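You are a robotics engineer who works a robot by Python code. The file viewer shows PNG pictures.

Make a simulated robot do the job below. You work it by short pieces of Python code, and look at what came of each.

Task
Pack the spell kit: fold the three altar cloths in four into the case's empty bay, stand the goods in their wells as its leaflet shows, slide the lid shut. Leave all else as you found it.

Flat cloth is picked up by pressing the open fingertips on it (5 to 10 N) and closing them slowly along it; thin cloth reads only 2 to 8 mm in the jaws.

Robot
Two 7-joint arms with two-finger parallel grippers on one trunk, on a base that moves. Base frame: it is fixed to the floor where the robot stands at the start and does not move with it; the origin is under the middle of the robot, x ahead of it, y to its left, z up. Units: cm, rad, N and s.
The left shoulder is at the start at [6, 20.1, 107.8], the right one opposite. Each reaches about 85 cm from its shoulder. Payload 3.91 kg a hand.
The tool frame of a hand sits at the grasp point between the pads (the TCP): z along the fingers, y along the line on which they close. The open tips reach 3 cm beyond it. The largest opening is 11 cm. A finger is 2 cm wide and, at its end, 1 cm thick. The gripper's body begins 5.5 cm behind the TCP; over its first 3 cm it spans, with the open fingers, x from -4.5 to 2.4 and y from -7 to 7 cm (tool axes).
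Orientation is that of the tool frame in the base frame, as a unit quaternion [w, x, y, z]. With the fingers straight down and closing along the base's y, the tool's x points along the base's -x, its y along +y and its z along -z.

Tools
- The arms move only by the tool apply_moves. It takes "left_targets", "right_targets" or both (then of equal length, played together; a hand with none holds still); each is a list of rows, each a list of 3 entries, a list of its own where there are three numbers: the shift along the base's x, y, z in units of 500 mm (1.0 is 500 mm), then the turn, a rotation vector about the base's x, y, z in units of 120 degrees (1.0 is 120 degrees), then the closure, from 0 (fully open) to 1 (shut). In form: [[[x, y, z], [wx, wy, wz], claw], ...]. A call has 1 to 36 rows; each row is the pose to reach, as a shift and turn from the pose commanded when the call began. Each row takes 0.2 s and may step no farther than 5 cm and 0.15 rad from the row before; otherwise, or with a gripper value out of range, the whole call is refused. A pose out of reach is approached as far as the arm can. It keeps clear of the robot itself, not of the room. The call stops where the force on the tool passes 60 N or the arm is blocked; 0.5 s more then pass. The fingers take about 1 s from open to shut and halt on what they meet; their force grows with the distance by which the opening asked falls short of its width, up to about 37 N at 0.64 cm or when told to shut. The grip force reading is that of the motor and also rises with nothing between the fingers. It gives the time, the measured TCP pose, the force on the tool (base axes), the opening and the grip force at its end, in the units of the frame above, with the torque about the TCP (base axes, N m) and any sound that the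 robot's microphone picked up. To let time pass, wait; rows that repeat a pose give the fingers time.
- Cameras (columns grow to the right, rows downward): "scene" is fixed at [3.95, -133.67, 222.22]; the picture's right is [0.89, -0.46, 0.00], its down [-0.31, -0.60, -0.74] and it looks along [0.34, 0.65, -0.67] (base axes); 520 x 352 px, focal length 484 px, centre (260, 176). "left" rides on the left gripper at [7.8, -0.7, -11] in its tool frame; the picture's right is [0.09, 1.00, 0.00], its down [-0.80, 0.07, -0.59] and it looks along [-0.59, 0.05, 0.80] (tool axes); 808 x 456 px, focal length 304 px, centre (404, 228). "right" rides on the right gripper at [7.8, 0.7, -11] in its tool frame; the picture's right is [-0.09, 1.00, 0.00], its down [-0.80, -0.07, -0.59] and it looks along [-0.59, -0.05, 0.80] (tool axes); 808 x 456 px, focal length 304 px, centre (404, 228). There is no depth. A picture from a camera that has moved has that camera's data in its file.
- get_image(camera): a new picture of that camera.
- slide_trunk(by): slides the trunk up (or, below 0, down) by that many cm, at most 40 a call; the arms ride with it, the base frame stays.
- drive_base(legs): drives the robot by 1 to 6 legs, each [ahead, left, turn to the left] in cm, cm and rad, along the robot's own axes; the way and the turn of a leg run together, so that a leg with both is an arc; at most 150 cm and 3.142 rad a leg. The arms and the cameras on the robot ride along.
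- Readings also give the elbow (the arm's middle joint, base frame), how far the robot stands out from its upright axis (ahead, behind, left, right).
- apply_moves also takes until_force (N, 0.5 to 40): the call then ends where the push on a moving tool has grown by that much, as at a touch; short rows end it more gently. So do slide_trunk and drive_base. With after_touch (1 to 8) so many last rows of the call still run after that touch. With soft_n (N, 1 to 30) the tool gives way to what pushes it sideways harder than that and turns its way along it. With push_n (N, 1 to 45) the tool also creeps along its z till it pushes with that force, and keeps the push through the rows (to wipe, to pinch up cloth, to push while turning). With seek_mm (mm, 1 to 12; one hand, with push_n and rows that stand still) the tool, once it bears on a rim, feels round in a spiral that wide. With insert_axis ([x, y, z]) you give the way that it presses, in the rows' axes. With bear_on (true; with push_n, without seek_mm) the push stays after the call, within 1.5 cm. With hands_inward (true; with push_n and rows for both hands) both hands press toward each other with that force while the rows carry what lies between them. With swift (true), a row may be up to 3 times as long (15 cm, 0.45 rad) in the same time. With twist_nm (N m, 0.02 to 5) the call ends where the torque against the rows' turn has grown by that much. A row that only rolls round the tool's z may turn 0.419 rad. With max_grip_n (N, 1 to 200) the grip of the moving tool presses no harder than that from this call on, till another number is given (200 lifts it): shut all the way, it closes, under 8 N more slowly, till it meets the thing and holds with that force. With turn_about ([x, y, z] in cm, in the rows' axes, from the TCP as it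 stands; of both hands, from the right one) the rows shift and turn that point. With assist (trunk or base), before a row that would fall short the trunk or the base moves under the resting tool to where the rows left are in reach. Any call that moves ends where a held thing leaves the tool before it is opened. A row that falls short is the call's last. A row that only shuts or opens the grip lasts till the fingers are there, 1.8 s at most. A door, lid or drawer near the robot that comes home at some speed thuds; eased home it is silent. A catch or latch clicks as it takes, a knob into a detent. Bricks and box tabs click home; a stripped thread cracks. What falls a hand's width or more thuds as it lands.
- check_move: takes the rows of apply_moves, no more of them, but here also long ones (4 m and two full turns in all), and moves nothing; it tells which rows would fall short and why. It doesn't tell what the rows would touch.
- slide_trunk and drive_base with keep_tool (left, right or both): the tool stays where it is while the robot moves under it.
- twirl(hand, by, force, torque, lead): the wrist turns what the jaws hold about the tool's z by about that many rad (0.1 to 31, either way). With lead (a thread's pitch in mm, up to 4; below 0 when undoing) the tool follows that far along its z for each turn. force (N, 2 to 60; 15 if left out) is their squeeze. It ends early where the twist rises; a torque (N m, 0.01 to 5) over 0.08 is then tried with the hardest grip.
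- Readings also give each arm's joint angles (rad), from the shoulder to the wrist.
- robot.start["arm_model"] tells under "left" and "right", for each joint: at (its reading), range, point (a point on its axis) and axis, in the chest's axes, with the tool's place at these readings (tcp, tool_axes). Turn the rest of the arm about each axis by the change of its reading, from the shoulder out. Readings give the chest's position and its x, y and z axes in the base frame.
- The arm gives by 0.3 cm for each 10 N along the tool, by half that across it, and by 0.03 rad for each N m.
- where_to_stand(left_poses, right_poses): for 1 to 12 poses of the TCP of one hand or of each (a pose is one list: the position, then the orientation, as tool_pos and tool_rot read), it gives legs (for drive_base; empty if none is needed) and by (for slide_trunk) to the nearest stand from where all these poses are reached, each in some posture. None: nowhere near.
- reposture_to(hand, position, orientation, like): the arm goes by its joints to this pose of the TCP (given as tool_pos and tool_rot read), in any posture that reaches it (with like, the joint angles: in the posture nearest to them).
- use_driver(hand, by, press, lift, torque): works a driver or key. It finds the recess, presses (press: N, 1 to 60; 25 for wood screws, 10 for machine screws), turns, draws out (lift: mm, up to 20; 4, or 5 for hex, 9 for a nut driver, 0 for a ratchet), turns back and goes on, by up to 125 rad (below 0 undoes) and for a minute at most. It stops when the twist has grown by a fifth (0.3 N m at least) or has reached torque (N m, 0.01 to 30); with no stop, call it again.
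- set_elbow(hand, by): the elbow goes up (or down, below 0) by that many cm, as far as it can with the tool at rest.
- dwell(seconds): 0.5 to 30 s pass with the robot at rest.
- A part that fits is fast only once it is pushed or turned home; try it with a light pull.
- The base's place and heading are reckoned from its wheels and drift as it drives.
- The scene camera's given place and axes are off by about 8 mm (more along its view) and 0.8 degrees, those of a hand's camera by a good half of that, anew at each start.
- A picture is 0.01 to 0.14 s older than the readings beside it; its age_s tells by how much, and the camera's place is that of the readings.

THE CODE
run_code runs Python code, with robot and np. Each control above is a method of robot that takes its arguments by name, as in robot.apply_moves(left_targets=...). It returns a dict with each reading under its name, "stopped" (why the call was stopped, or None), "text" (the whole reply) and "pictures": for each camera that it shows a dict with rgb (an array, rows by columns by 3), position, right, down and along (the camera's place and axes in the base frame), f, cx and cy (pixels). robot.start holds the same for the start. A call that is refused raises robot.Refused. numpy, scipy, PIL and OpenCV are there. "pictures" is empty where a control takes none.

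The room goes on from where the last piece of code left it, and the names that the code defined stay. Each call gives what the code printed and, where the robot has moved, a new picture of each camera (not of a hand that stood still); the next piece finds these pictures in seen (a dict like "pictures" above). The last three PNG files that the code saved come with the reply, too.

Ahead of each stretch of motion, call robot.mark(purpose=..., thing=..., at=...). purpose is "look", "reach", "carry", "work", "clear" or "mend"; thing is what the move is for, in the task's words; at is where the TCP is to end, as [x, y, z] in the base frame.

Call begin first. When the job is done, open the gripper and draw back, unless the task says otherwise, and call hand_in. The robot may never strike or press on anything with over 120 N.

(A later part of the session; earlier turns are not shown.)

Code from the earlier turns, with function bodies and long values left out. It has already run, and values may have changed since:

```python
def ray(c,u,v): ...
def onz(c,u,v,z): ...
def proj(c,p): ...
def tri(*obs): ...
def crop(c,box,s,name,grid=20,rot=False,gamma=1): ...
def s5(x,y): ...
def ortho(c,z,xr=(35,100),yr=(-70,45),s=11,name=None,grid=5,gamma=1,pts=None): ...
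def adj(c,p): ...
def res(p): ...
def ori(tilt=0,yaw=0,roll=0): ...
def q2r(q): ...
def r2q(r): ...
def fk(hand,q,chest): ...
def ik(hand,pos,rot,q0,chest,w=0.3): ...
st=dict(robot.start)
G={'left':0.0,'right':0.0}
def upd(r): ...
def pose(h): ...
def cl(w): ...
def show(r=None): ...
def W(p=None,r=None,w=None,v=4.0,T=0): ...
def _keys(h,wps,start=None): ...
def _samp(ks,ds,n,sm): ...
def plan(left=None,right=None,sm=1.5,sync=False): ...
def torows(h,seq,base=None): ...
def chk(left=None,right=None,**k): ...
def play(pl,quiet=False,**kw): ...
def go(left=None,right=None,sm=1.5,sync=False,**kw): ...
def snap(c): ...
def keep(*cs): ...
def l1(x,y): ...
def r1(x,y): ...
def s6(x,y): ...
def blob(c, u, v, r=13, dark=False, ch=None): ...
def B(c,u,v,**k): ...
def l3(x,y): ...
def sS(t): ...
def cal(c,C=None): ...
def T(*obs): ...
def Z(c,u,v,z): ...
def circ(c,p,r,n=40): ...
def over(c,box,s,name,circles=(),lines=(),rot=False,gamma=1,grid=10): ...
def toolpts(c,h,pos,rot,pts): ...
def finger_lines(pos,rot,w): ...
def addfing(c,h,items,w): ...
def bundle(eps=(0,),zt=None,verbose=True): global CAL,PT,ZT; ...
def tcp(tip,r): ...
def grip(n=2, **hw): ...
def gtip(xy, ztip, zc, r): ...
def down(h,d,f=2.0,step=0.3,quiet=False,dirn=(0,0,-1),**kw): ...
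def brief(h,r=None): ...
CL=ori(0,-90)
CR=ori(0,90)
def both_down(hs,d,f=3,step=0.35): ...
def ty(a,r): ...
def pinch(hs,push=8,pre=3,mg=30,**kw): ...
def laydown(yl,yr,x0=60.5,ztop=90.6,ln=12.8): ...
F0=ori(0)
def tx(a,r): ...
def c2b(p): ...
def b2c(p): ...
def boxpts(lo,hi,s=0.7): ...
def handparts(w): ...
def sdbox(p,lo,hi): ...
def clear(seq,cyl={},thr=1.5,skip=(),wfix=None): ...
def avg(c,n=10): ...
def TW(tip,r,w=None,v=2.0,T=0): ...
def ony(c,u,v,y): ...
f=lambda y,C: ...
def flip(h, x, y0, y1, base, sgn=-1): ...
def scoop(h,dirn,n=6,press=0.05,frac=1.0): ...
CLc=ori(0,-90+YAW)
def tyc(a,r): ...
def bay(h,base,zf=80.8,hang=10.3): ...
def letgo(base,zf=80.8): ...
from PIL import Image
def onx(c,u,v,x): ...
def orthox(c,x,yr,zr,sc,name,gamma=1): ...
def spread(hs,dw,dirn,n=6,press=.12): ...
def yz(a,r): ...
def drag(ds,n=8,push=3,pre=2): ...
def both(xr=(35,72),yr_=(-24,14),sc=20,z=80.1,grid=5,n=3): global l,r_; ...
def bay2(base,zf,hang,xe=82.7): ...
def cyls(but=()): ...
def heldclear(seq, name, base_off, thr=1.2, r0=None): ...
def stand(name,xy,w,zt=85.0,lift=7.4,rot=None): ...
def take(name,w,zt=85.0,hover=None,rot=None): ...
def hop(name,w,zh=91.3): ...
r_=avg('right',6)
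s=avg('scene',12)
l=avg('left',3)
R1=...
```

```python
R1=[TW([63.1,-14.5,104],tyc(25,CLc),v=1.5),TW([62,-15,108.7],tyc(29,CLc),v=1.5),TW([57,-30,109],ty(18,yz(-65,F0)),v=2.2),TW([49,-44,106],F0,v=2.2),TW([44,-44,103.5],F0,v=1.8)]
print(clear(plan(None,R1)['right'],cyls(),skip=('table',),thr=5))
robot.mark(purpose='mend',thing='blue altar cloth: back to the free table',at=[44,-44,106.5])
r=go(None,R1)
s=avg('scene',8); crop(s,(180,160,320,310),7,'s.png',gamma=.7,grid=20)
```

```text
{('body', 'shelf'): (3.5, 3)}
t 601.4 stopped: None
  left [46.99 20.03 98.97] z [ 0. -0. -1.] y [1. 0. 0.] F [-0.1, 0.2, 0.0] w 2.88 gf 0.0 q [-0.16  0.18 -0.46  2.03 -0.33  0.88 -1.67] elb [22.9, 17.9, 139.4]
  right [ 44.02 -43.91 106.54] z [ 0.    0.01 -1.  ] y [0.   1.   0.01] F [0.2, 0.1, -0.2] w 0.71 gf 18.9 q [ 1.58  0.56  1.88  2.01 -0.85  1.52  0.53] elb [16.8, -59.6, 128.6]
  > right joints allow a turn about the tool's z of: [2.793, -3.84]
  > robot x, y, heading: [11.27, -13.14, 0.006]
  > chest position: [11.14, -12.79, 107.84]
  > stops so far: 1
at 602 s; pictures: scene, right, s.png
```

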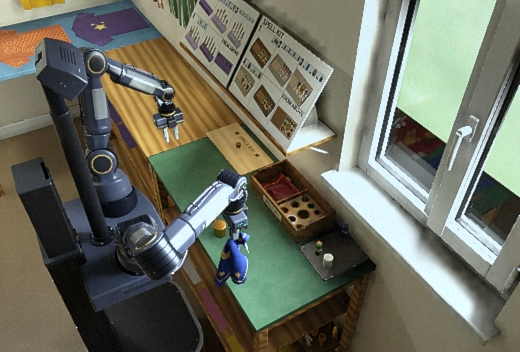

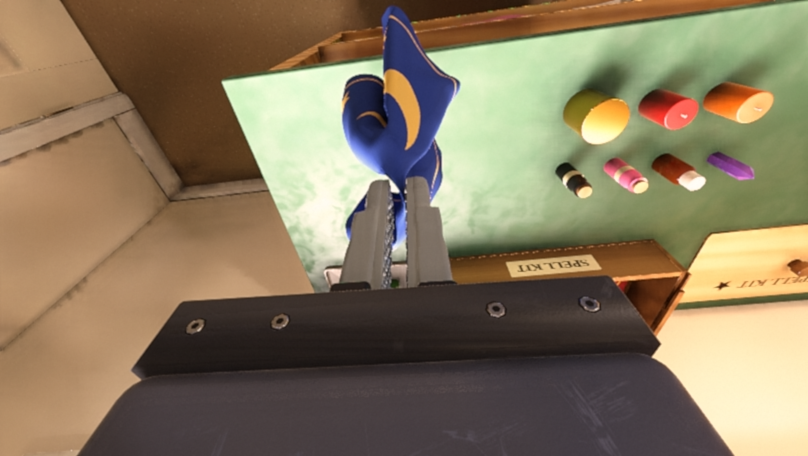

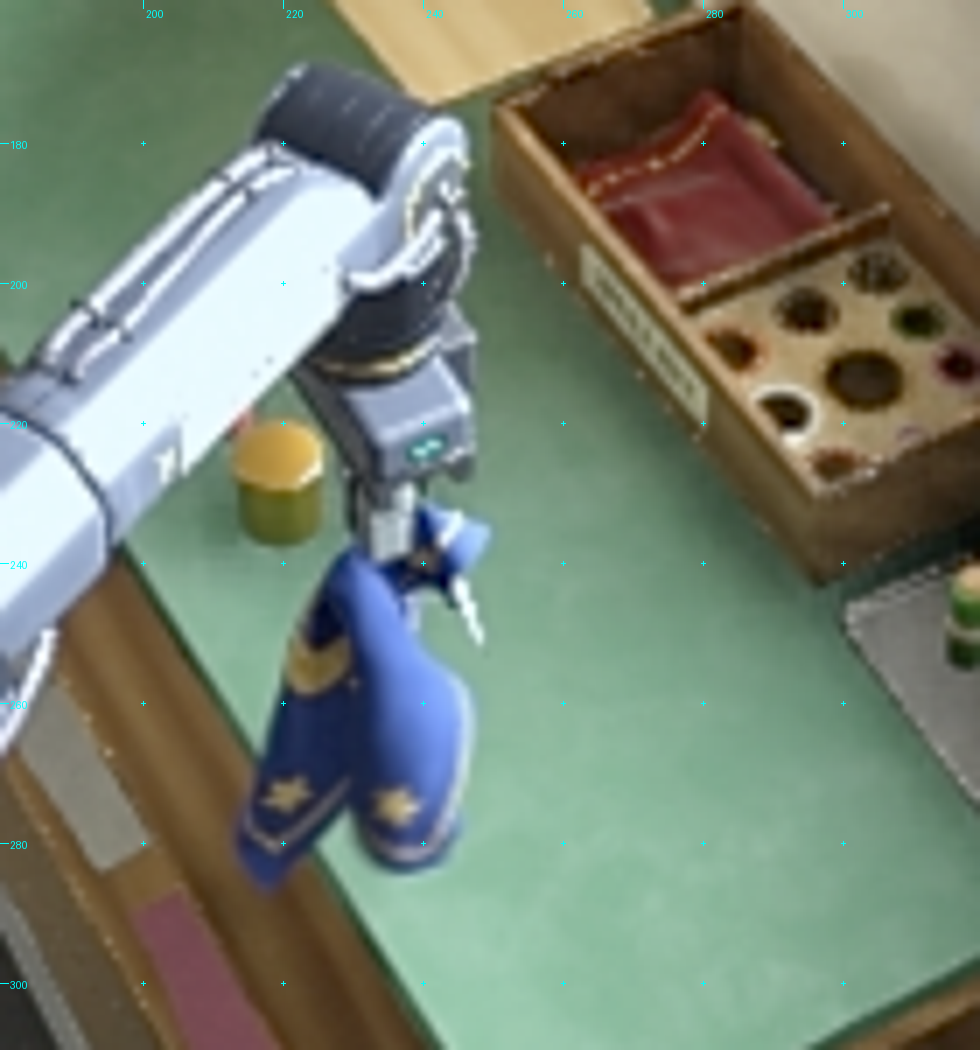

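```python
r_=avg('right',5); crop(r_,(300,0,500,270),4,'r.png',grid=20,gamma=.6)
s=avg('scene',12); crop(s,(205,222,260,292),14,'s.png',gamma=.55,grid=10)
print('left lobe tip',T((s,217.5,286.5),(r_,392,6)))
print('left lobe star',T((s,220.5,272.5),(r_,385,45)))
print('right lobe bottom',T((s,236,283.5),(r_,366,75)))
print('right lobe star',T((s,236,274.5),(r_,346,100)))
print('moon',T((s,225,254),(r_,396,85)))
```

```text
left lobe tip (array([ 36.61, -44.08,  81.05]), [0.36, 0.36])
left lobe star (array([ 38.51, -44.58,  88.72]), [0.17, 0.17])
right lobe bottom (array([ 42.11, -47.26,  82.93]), [0.42, 0.42])
right lobe star (array([ 42.25, -48.39,  89.79]), [0.05, 0.05])
moon (array([ 40.45, -43.81,  96.35]), [0.28, 0.28])
at 603 s; pictures: r.png, s.png
```

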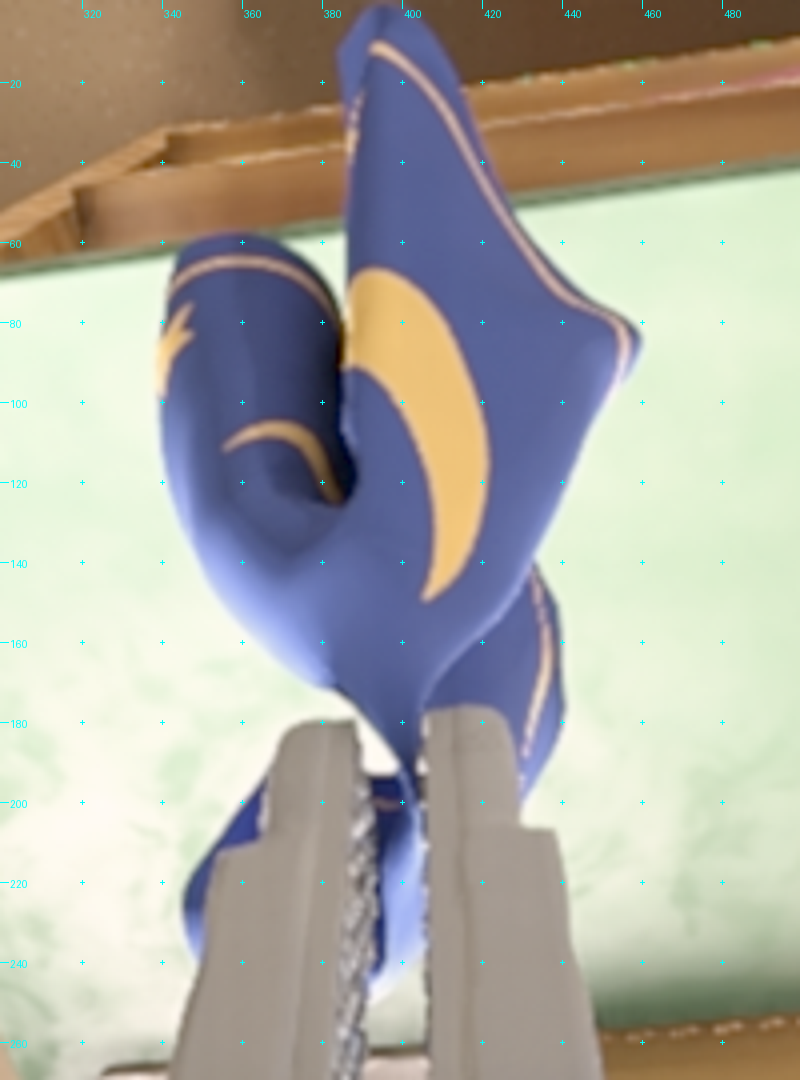

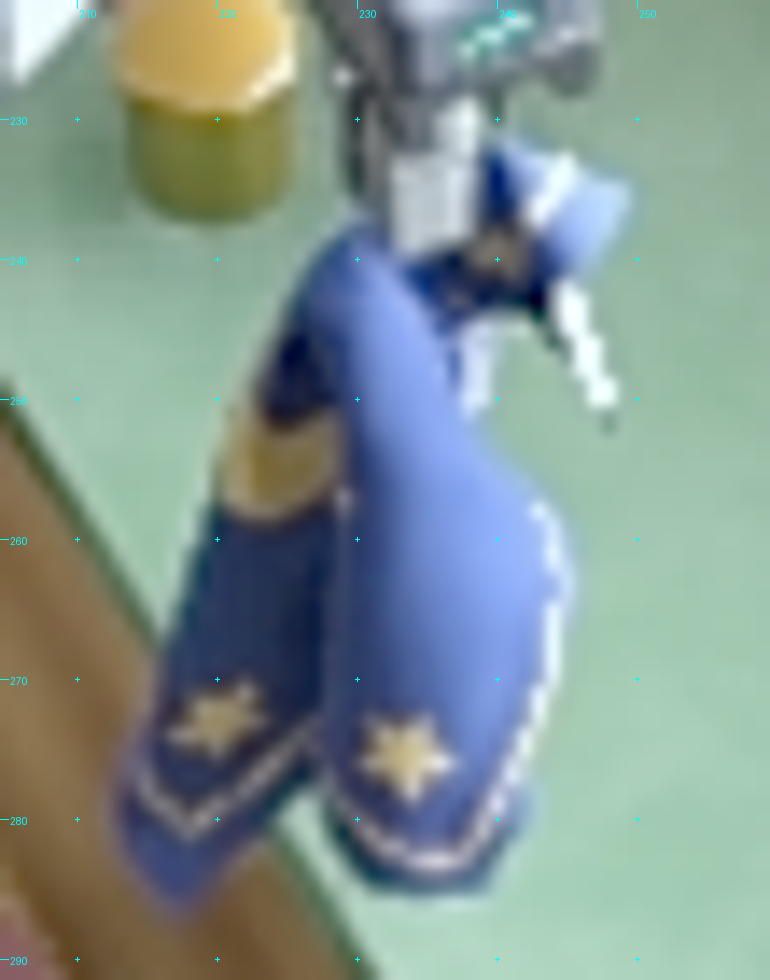

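```python
R1=[TW([49,-43.5,103.3],F0,v=1.5),TW([51,-43.5,99.5],F0,v=1.3),TW([57,-43.5,93.5],F0,v=1.4),TW([63,-43.5,87],F0,v=1.4),TW([65.5,-43.5,83.5],F0,v=1.2)]
print(clear(plan(None,R1)['right'],cyls(),skip=('table',),thr=4)); chk(right=R1)
robot.mark(purpose='mend',thing='blue altar cloth: lay it out again',at=[65.5,-43.5,86.5])
r=go(None,R1)
r_=avg('right',3); ortho(cal(r_),80.3,(38,72),(-60,-28),26,'b.png',grid=2)
s=avg('scene',8); crop(s,(215,215,315,315),9,'s.png',gamma=.7,grid=20)
```

```text
{('body', 'rightw'): (3.77, 24)}
25 rows: every row is in reach
t 608.9 stopped: None
  left [46.97 20.03 98.98] z [ 0. -0. -1.] y [1. 0. 0.] F [-0.2, 0.1, 0.0] w 2.88 gf 0.0 q [-0.16  0.17 -0.46  2.03 -0.33  0.88 -1.67] elb [22.7, 17.9, 139.3]
  right [ 65.51 -43.57  86.49] z [-0. -0. -1.] y [ 0.  1. -0.] F [0.2, 0.1, -0.1] w 0.71 gf 18.9 q [ 0.78  1.12  1.05  1.42 -1.34  1.34  0.5 ] elb [38.7, -58.0, 114.3]
  > right joints allow a turn about the tool's z of: [2.618, -3.491]
  > robot x, y, heading: [11.27, -13.14, 0.006]
  > chest position: [11.22, -12.79, 107.72]
  > stops so far: 1
at 609 s; pictures: scene, right, b.png, s.png
```

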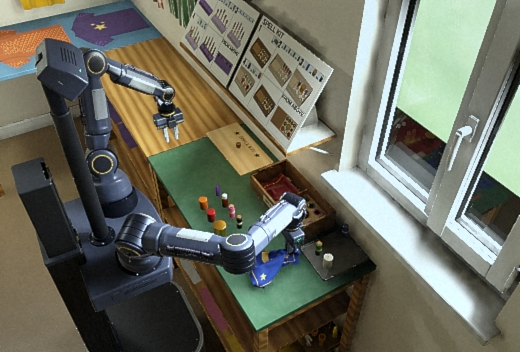

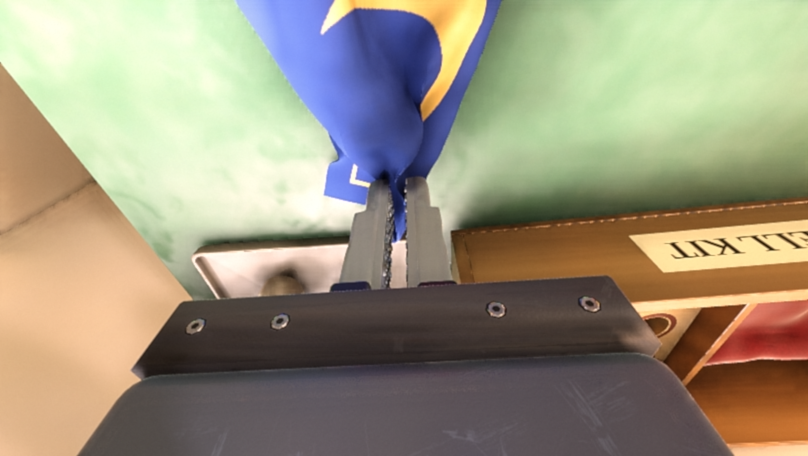

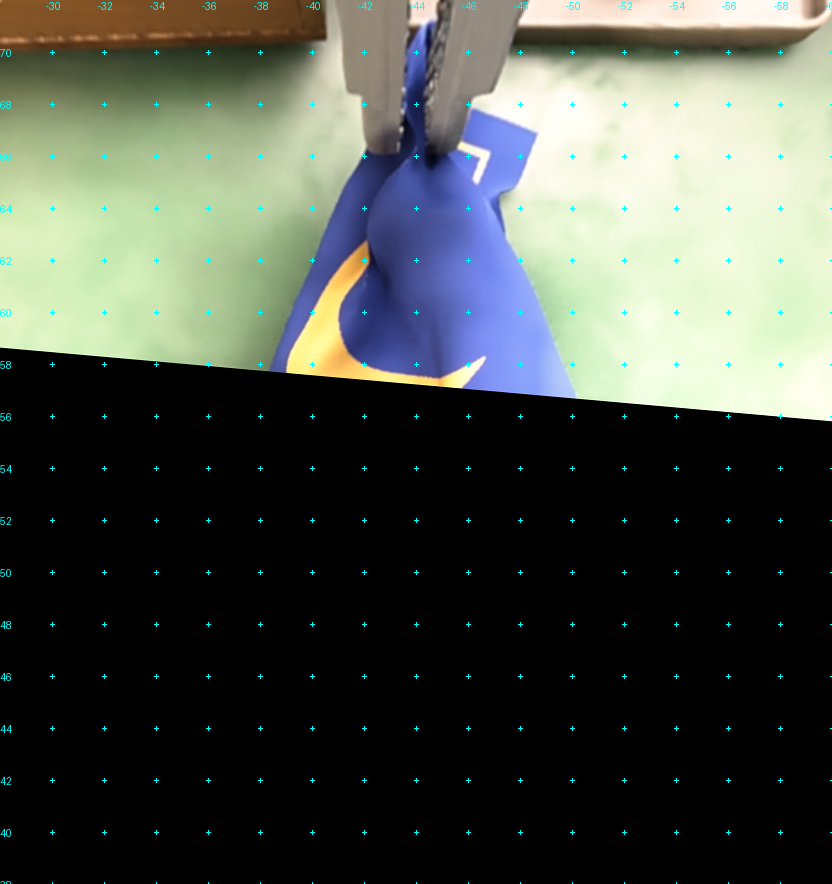

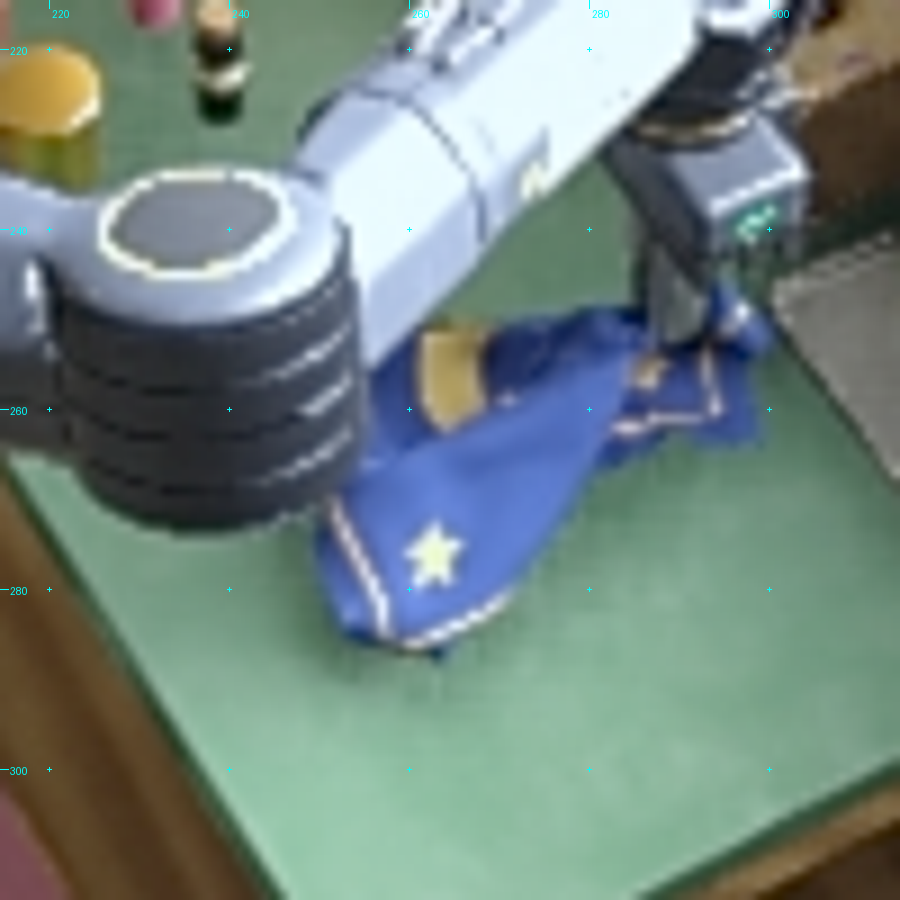

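```python
robot.mark(purpose='mend',thing='blue altar cloth: let go and come over its corners',at=[52,-48,97])
R1=[TW([65.8,-43.5,82.4],F0,v=1.2),TW([65.8,-43.5,82.6],F0,3.2,T=3),TW([65,-43.5,88],F0,v=2),W([53,-45,98],F0,3.2,v=3)]
r=go(None,R1)
r_=avg('right',3); ortho(cal(r_),80.5,(38,72),(-60,-28),28,'b.png',grid=2)
s=avg('scene',8); crop(s,(215,215,315,315),9,'s.png',gamma=.7,grid=20)
```

```text
t 617.0 stopped: None
  left [47.   20.02 98.98] z [ 0. -0. -1.] y [1. 0. 0.] F [-0.2, 0.1, 0.1] w 2.88 gf 0.1 q [-0.16  0.18 -0.46  2.03 -0.33  0.88 -1.67] elb [22.8, 17.9, 139.4]
  right [ 52.97 -44.98  97.97] z [ 0.  0. -1.] y [0. 1. 0.] F [0.1, 0.2, -0.3] w 3.1 gf 0.0 q [ 1.14  0.74  1.35  1.85 -1.09  1.38  0.54] elb [26.5, -60.8, 124.3]
  > right joints allow a turn about the tool's z of: [2.793, -3.665]
  > robot x, y, heading: [11.27, -13.14, 0.006]
  > chest position: [11.18, -12.8, 107.8]
  > stops so far: 1
at 617 s; pictures: scene, right, b.png, s.png
```

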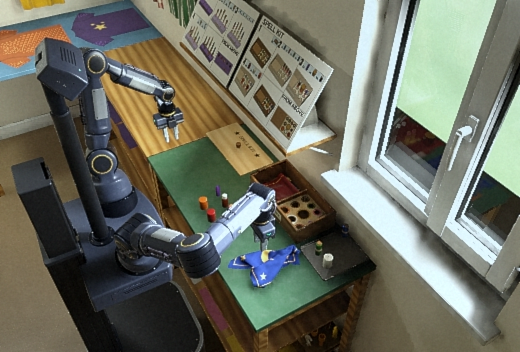

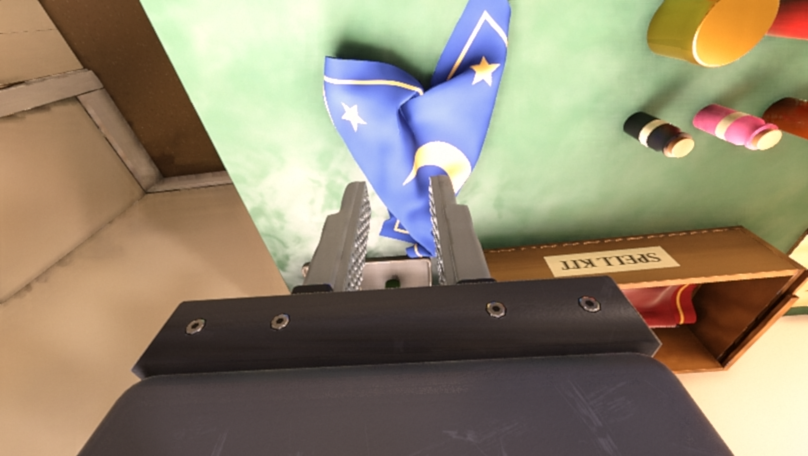

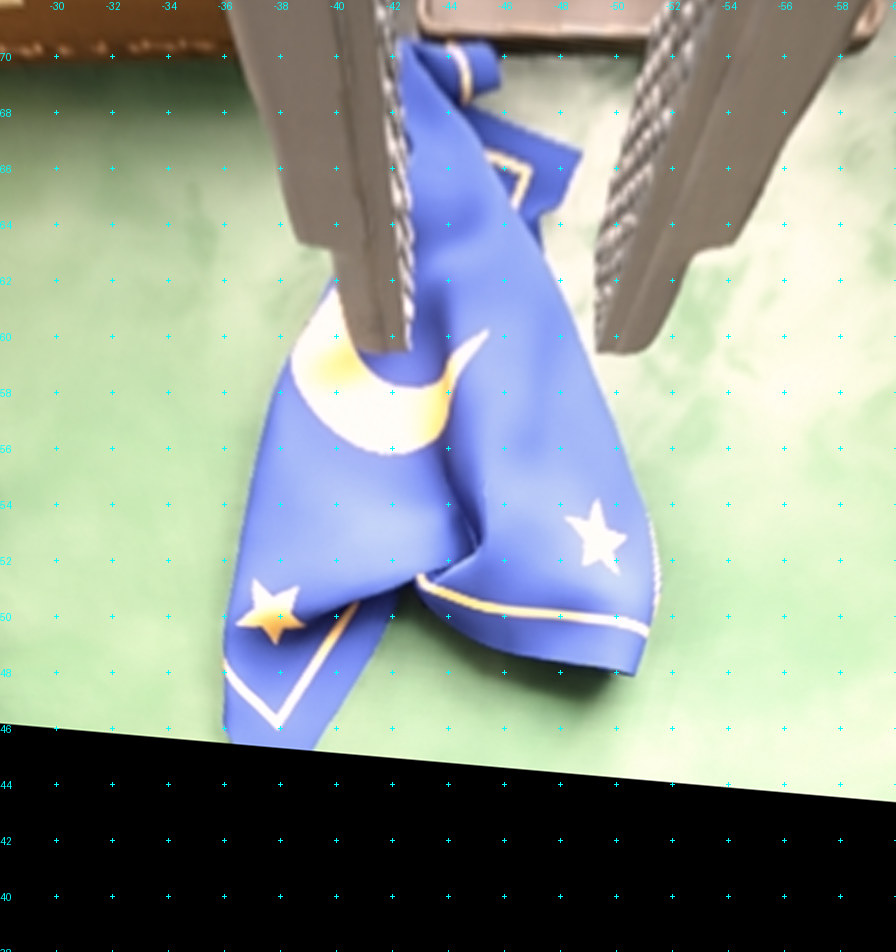

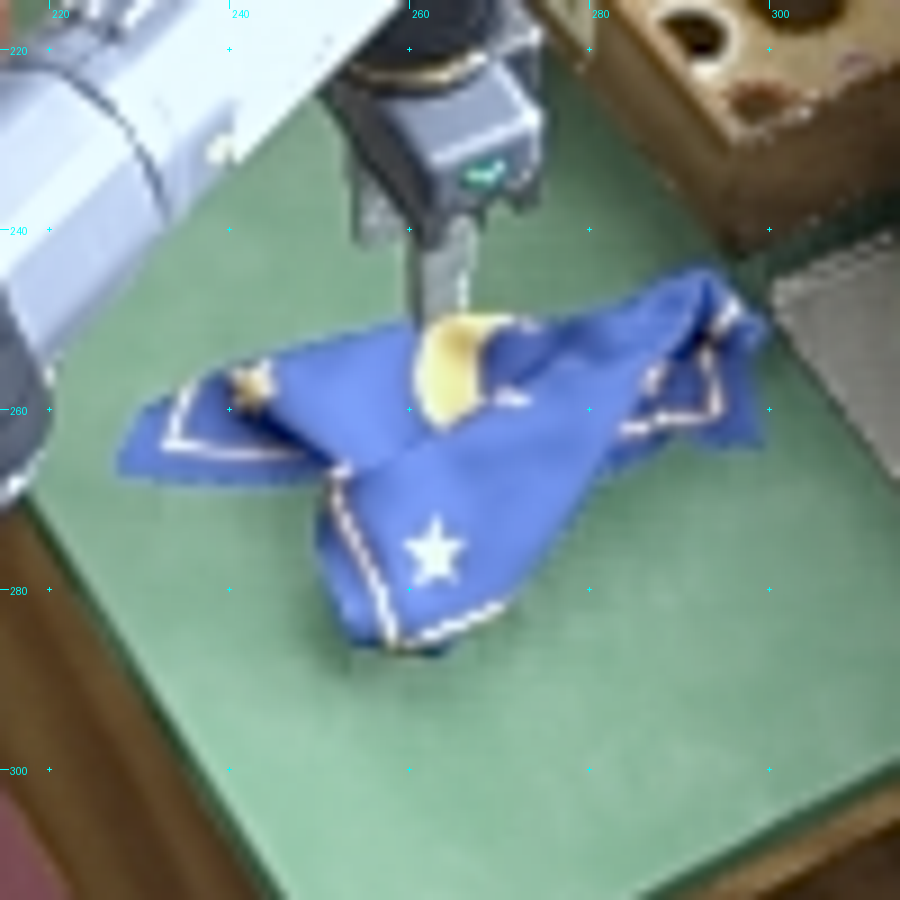

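```python
L1=[W([46,-15,97],CL,3.2),W([45.5,-36.5,91],CL,3.2,v=3.5)]
R1=[W([50,-52,93],yz(60,F0),3.2,v=2.5),W([48.5,-52,90],CR,3.2,v=2)]
chk(left=L1,right=R1); pl=plan(L1,R1); print(clear(pl['left'],cyls(),thr=4,skip=('table',)))
robot.mark(purpose='mend',thing='blue altar cloth: two corners',at=[48.5,-49,83.2])
r=go(L1,R1)
both((39,62),(-56,-30),30,z=80.3,grid=2)
crop(r_,(260,60,520,290),4,'r.png',grid=20,gamma=.7)
```

```text
17 rows: every row is in reach
{}
t 620.9 stopped: None
  left [ 45.47 -36.59  90.93] z [ 0.  0. -1.] y [1. 0. 0.] F [-0.4, 0.3, 0.0] w 3.16 gf 0.1 q [-1.02  1.18 -0.07  1.27 -0.15  0.99 -0.48] elb [33.3, -13.4, 128.8]
  right [ 48.53 -52.03  90.01] z [-0.  0. -1.] y [-1. -0. -0.] F [-0.5, 0.1, 1.2] w 3.1 gf 0.1 q [ 1.44  0.97  1.43  1.94 -1.37  1.4  -1.12] elb [20.8, -65.4, 116.1]
  > left joints allow a turn about the tool's z of: [2.967, -4.189]
  > right joints allow a turn about the tool's z of: [4.363, -1.92]
  > robot x, y, heading: [11.27, -13.14, 0.006]
  > chest position: [11.18, -12.99, 107.7]
  > stops so far: 1
at 621 s; pictures: scene, right, left, ab.png, r.png
```

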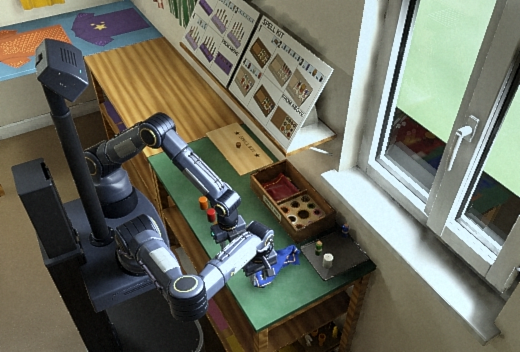

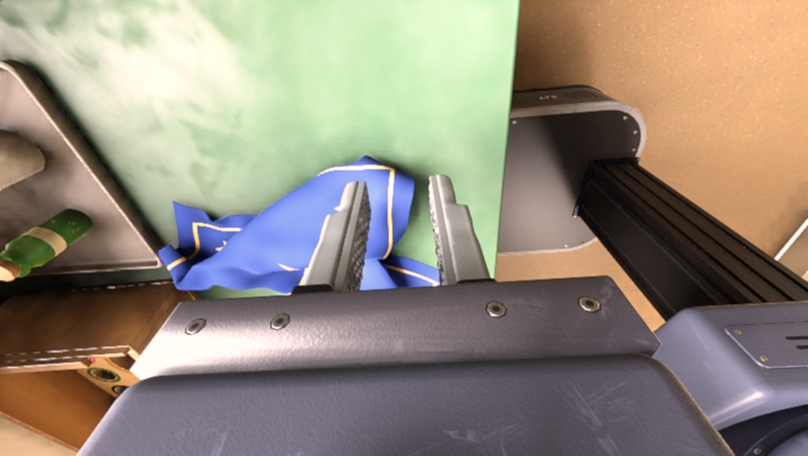

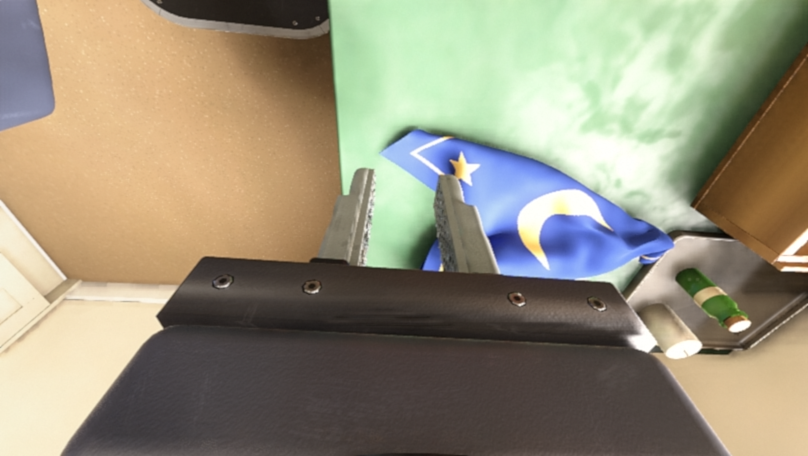

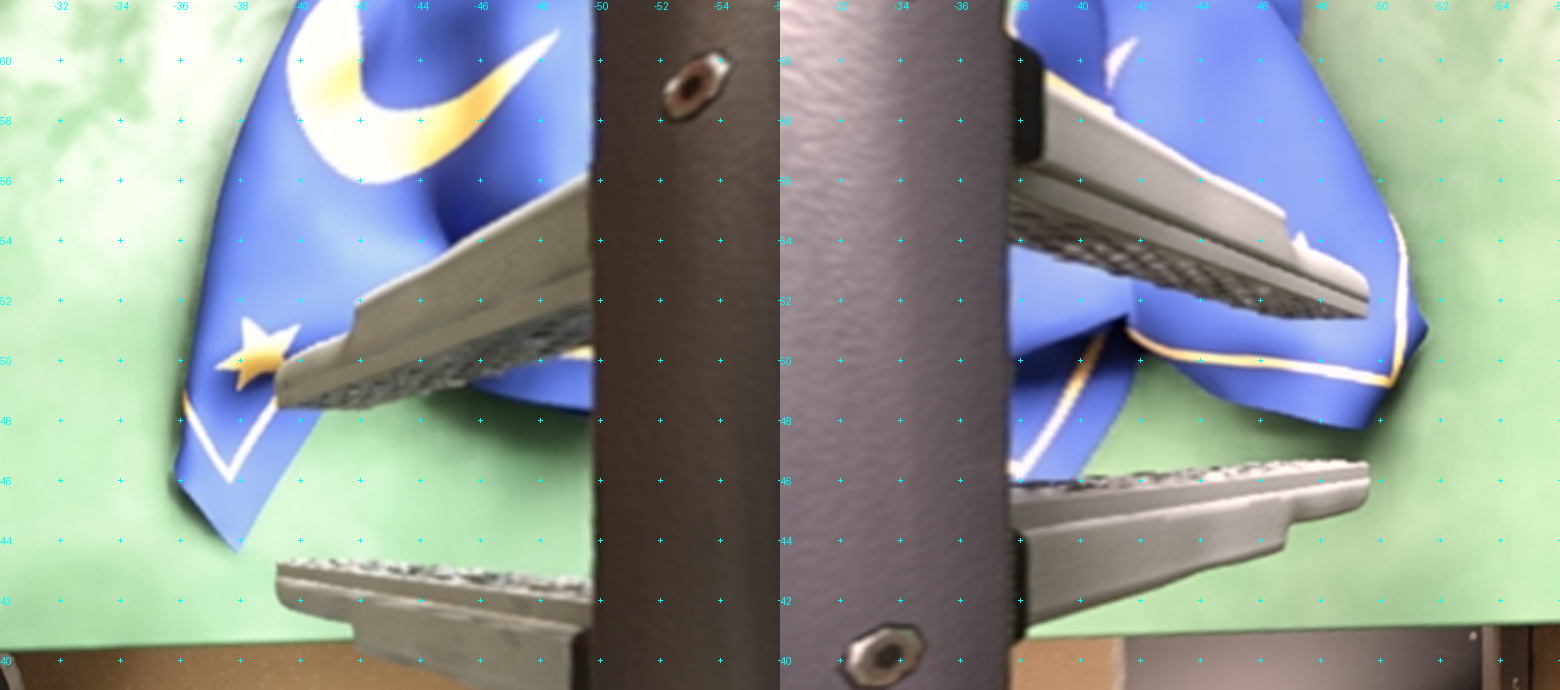

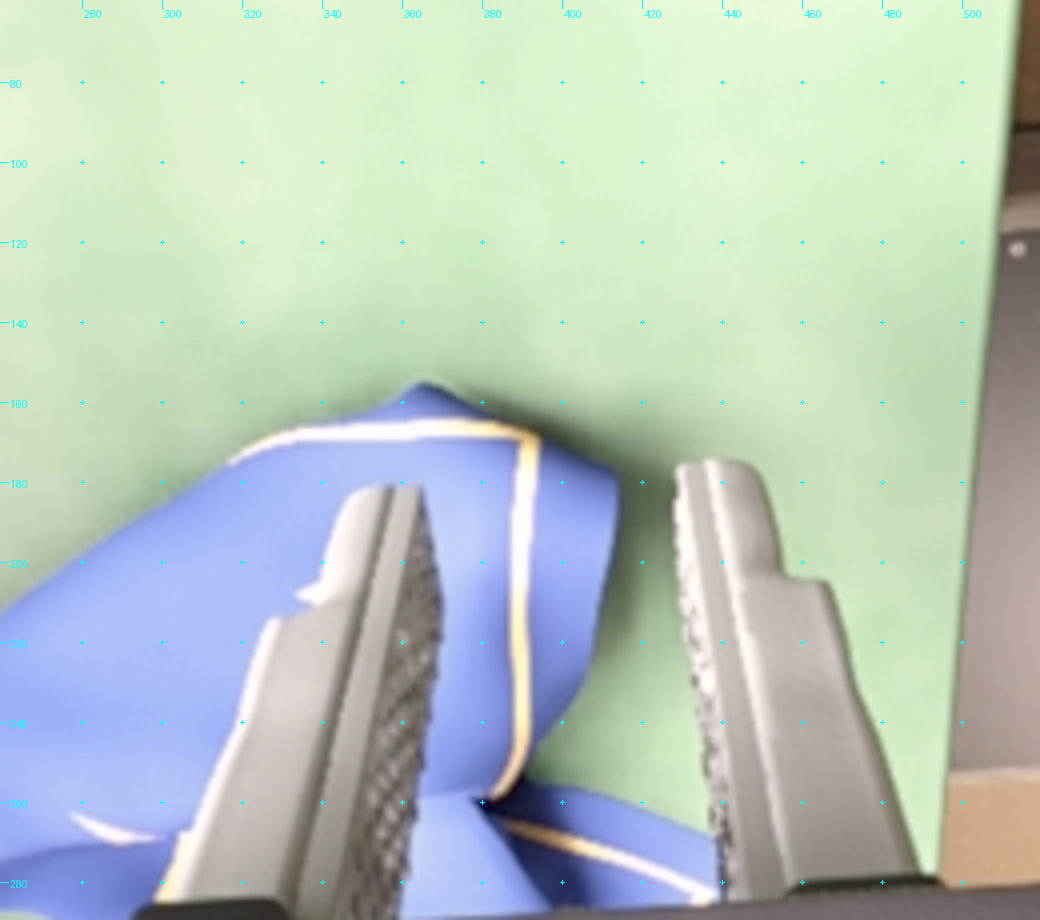

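```python
rl=ty(1.5,tx(-3,CL)); rr_=ty(1.5,tx(3,CR))
L1=[TW([44.6,-37.8,84],rl,3.2,v=2),TW([44.6,-37.8,81.0],rl,v=1.2)]
R1=[TW([48.7,-48.8,84],rr_,3.2,v=2),TW([48.7,-48.8,81.0],rr_,v=1.2)]
chk(left=L1+[TW([44.6,-37.8,80],rl)],right=R1+[TW([48.7,-48.8,80],rr_)],sync=True)
from scipy.spatial import cKDTree
def hh(pl):
    out=9e9
    for a,b in zip(pl['left'],pl['right']):
        A=np.vstack([a[0]+a[1].apply(v) for v in handparts(11*(1-a[2])).values()]); B=np.vstack([b[0]+b[1].apply(v) for v in handparts(11*(1-b[2])).values()])
        out=min(out,cKDTree(A).query(B)[0].min())
    return round(out,2)
print(hh(plan(L1,R1,sync=True)))
```

```text
7 rows: every row is in reach
2.91
at 621 s; pictures: scene
```

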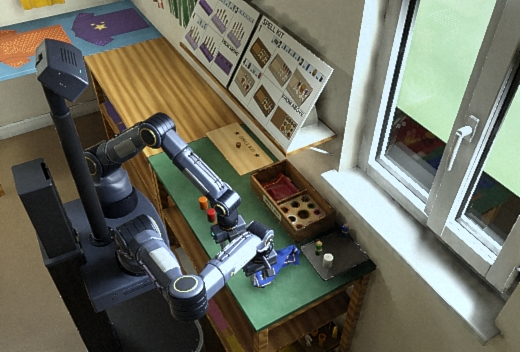

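```python
rl=ty(1.5,tx(-2,CL)); rr_=ty(1.5,tx(2,CR))
L1=[TW([44.6,-37.8,84],rl,3.2,v=2),TW([44.6,-37.8,81.0],rl,v=1.2)]
R1=[TW([48.7,-48.8,84],rr_,3.2,v=2),TW([48.7,-48.8,81.0],rr_,v=1.2)]
r=go(L1,R1,sync=True,quiet=True)
r=both_down(('left','right'),1.2,f=2.5,step=.25); brief('left'); brief('right')
l=avg('left',2); r_=avg('right',2)
crop(l,(300,90,520,280),4,'l.png',grid=20,gamma=.7); crop(r_,(280,90,500,280),4,'r.png',grid=20,gamma=.7)
```

```text
left t 624.3 [ 44.51 -37.73  83.12] F [0.0, 0.2, 0.3] w 3.16 gf 0.0 | stopped in row 5 (right hand): the force on the tool changed by as much as was asked; the commanded pose now lies on the row's line, as far along as the tool got
right t 624.3 [ 48.62 -48.95  83.12] F [0.1, 0.1, 0.4] w 3.1 gf 0.1 | stopped in row 5 (right hand): the force on the tool changed by as much as was asked; the commanded pose now lies on the row's line, as far along as the tool got
at 624 s; pictures: scene, right, left, l.png, r.png
```

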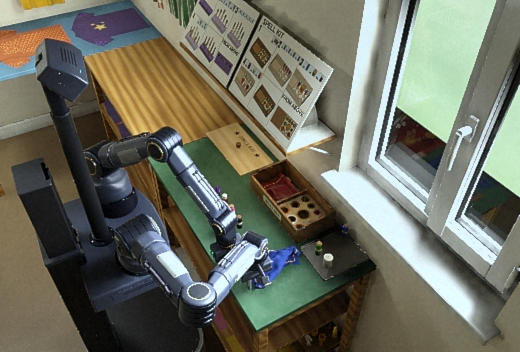

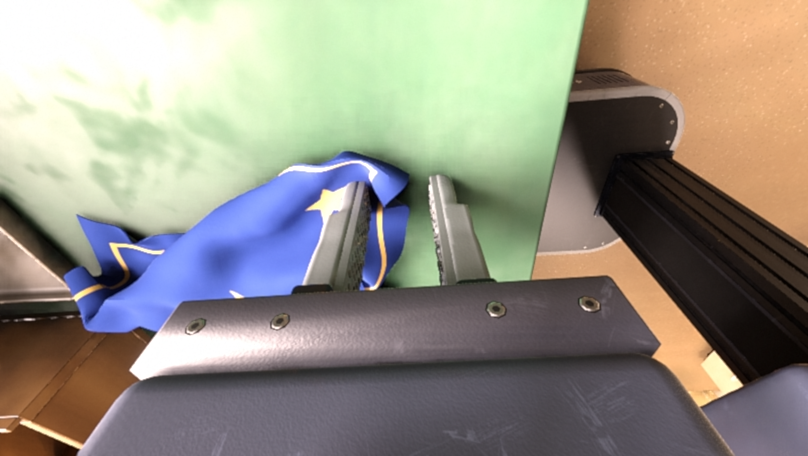

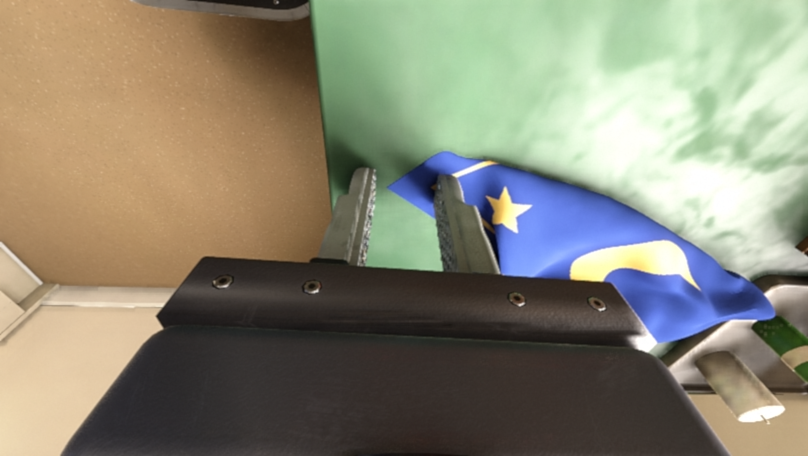

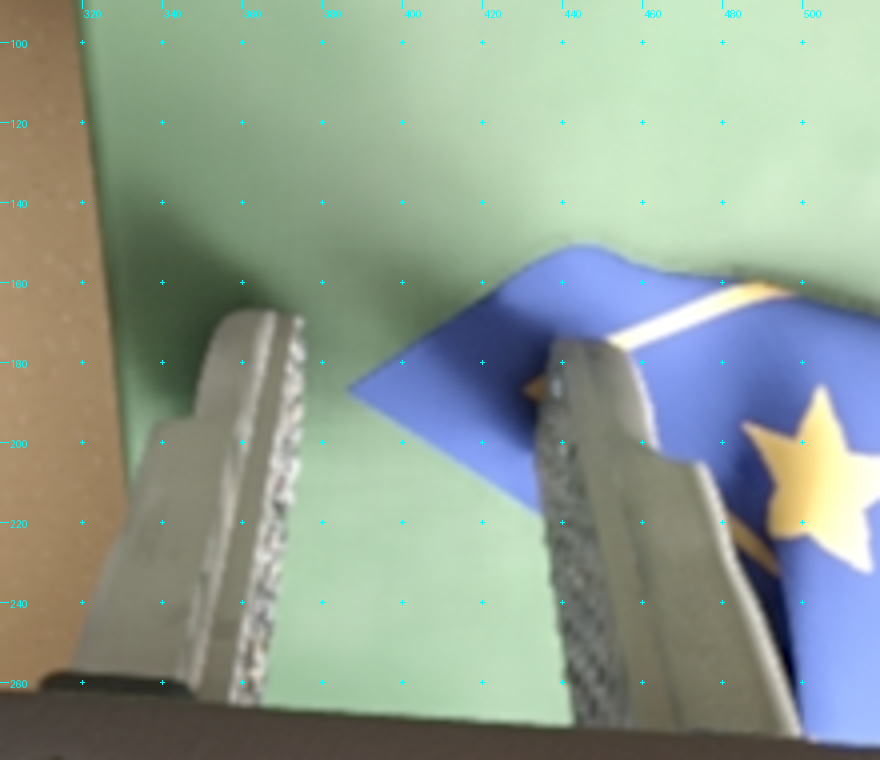

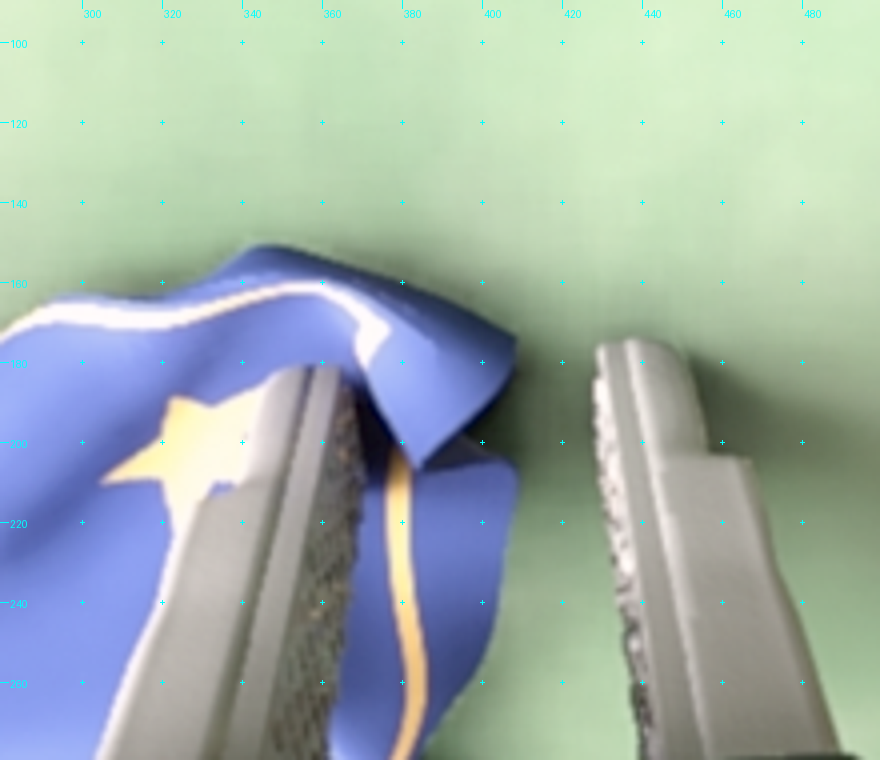

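```python
r=scoop('left',(1,0,0),n=5,press=.06); brief('left')
l=avg('left',2); crop(l,(300,90,520,280),4,'l0.png',grid=20,gamma=.7)
pR,rR=pose('right')
L1=[TW([46,-37.6,81.2],CL,v=1,T=2),TW([45,-33,84.5],CL,v=1.4),TW([44.3,-29.0,86.5],CL,v=1.3)]
print(clear(plan(L1)['left'],cyls(),thr=3,skip=('table',)))
r=go(L1,[W(pR+[0,0,-.06],rR,T=2)])
both((39,66),(-56,-26),26,z=80.3,grid=2)
```

```text
left t 626.5 [ 45.86 -37.68  83.12] F [-1.4, 0.5, 2.7] w 0.0 gf 28.9 | None
{}
t 629.4 stopped: None
  left [ 44.43 -29.    89.45] z [ 0.   -0.01 -1.  ] y [1. 0. 0.] F [0.2, 0.3, 0.4] w 0.0 gf 29.0 q [-0.96  1.04 -0.08  1.61 -0.2   0.78 -0.5 ] elb [33.6, -9.3, 132.1]
  right [ 48.63 -48.92  83.1 ] z [ 0.02  0.03 -1.  ] y [-1.    0.   -0.02] F [-0.9, -0.9, 2.5] w 3.1 gf 0.2 q [ 1.37  1.1   1.26  2.   -1.54  1.26 -0.99] elb [22.9, -65.9, 112.0]
  > left joints allow a turn about the tool's z of: [3.142, -4.363]
  > right joints allow a turn about the tool's z of: [4.014, -1.92]
  > robot x, y, heading: [11.27, -13.14, 0.006]
  > chest position: [11.16, -12.96, 107.75]
  > stops so far: 1
at 629 s; pictures: scene, left, l0.png, ab.png
```

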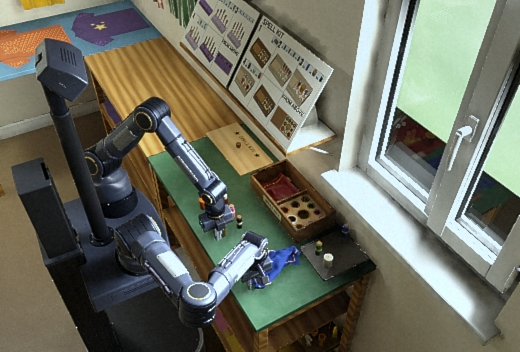

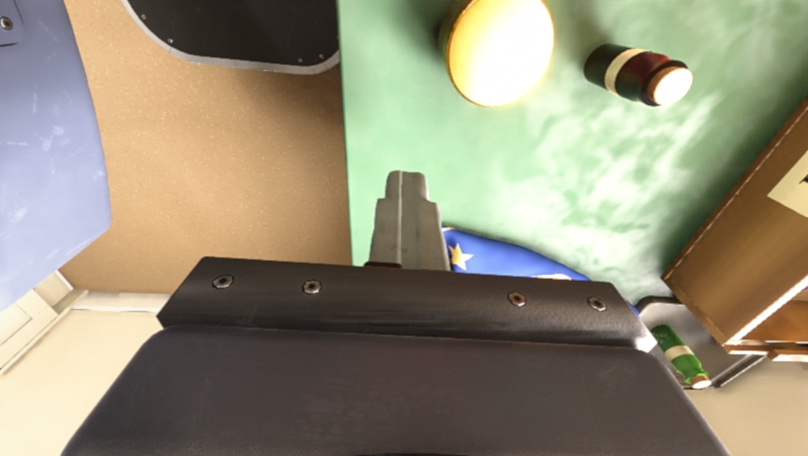

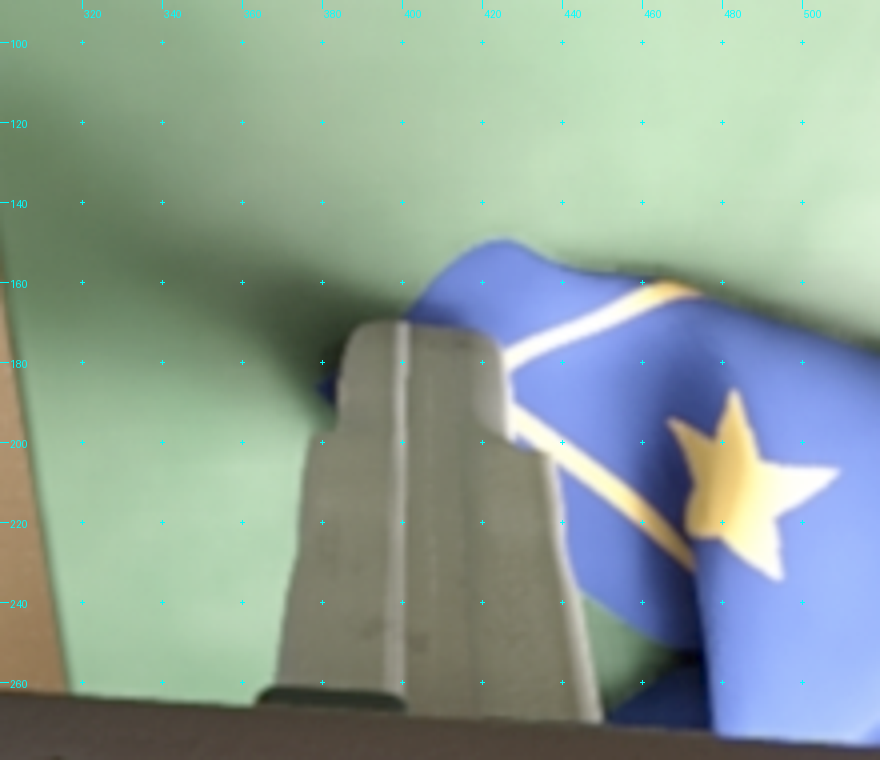

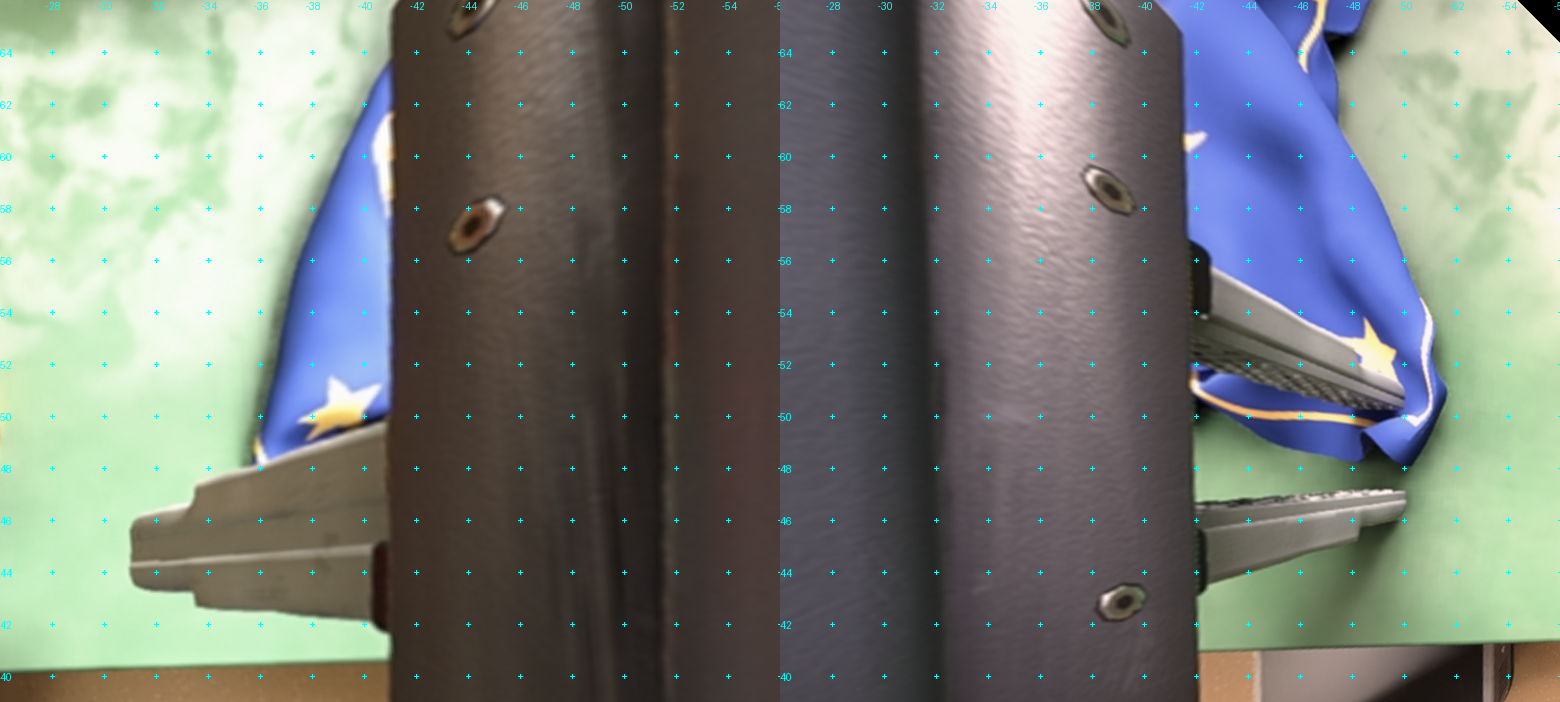

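```python
rl=tx(-1.5,CL)
L1=[TW([46.2,-37,85],rl,2.7,v=2,T=4),TW([46.2,-37.8,83.5],rl,v=1.5),TW([46.2,-37.8,81.0],rl,v=1.2)]
r=go(L1,None,quiet=True)
r=down('left',1.2,f=2.5,step=.25,quiet=True); brief('left')
l=avg('left',2); crop(l,(300,90,520,280),3,'l0.png',grid=20,gamma=.7)
r=pinch(('left',),push=8,quiet=True); brief('left')
l=avg('left',2); crop(l,(300,90,520,280),3,'l.png',grid=20,gamma=.7)
```

```text
left t 633.1 [ 46.16 -37.77  83.16] F [0.2, 0.2, 0.4] w 2.6 gf 0.1 | stopped in row 5 (left hand): the force on the tool changed by as much as was asked; the commanded pose now lies on the row's line, as far along as the tool got
left t 638.8 [ 46.25 -37.81  83.11] F [1.9, -1.1, 7.6] w 0.0 gf 6.4 | None
at 639 s; pictures: scene, left, l0.png, l.png
```

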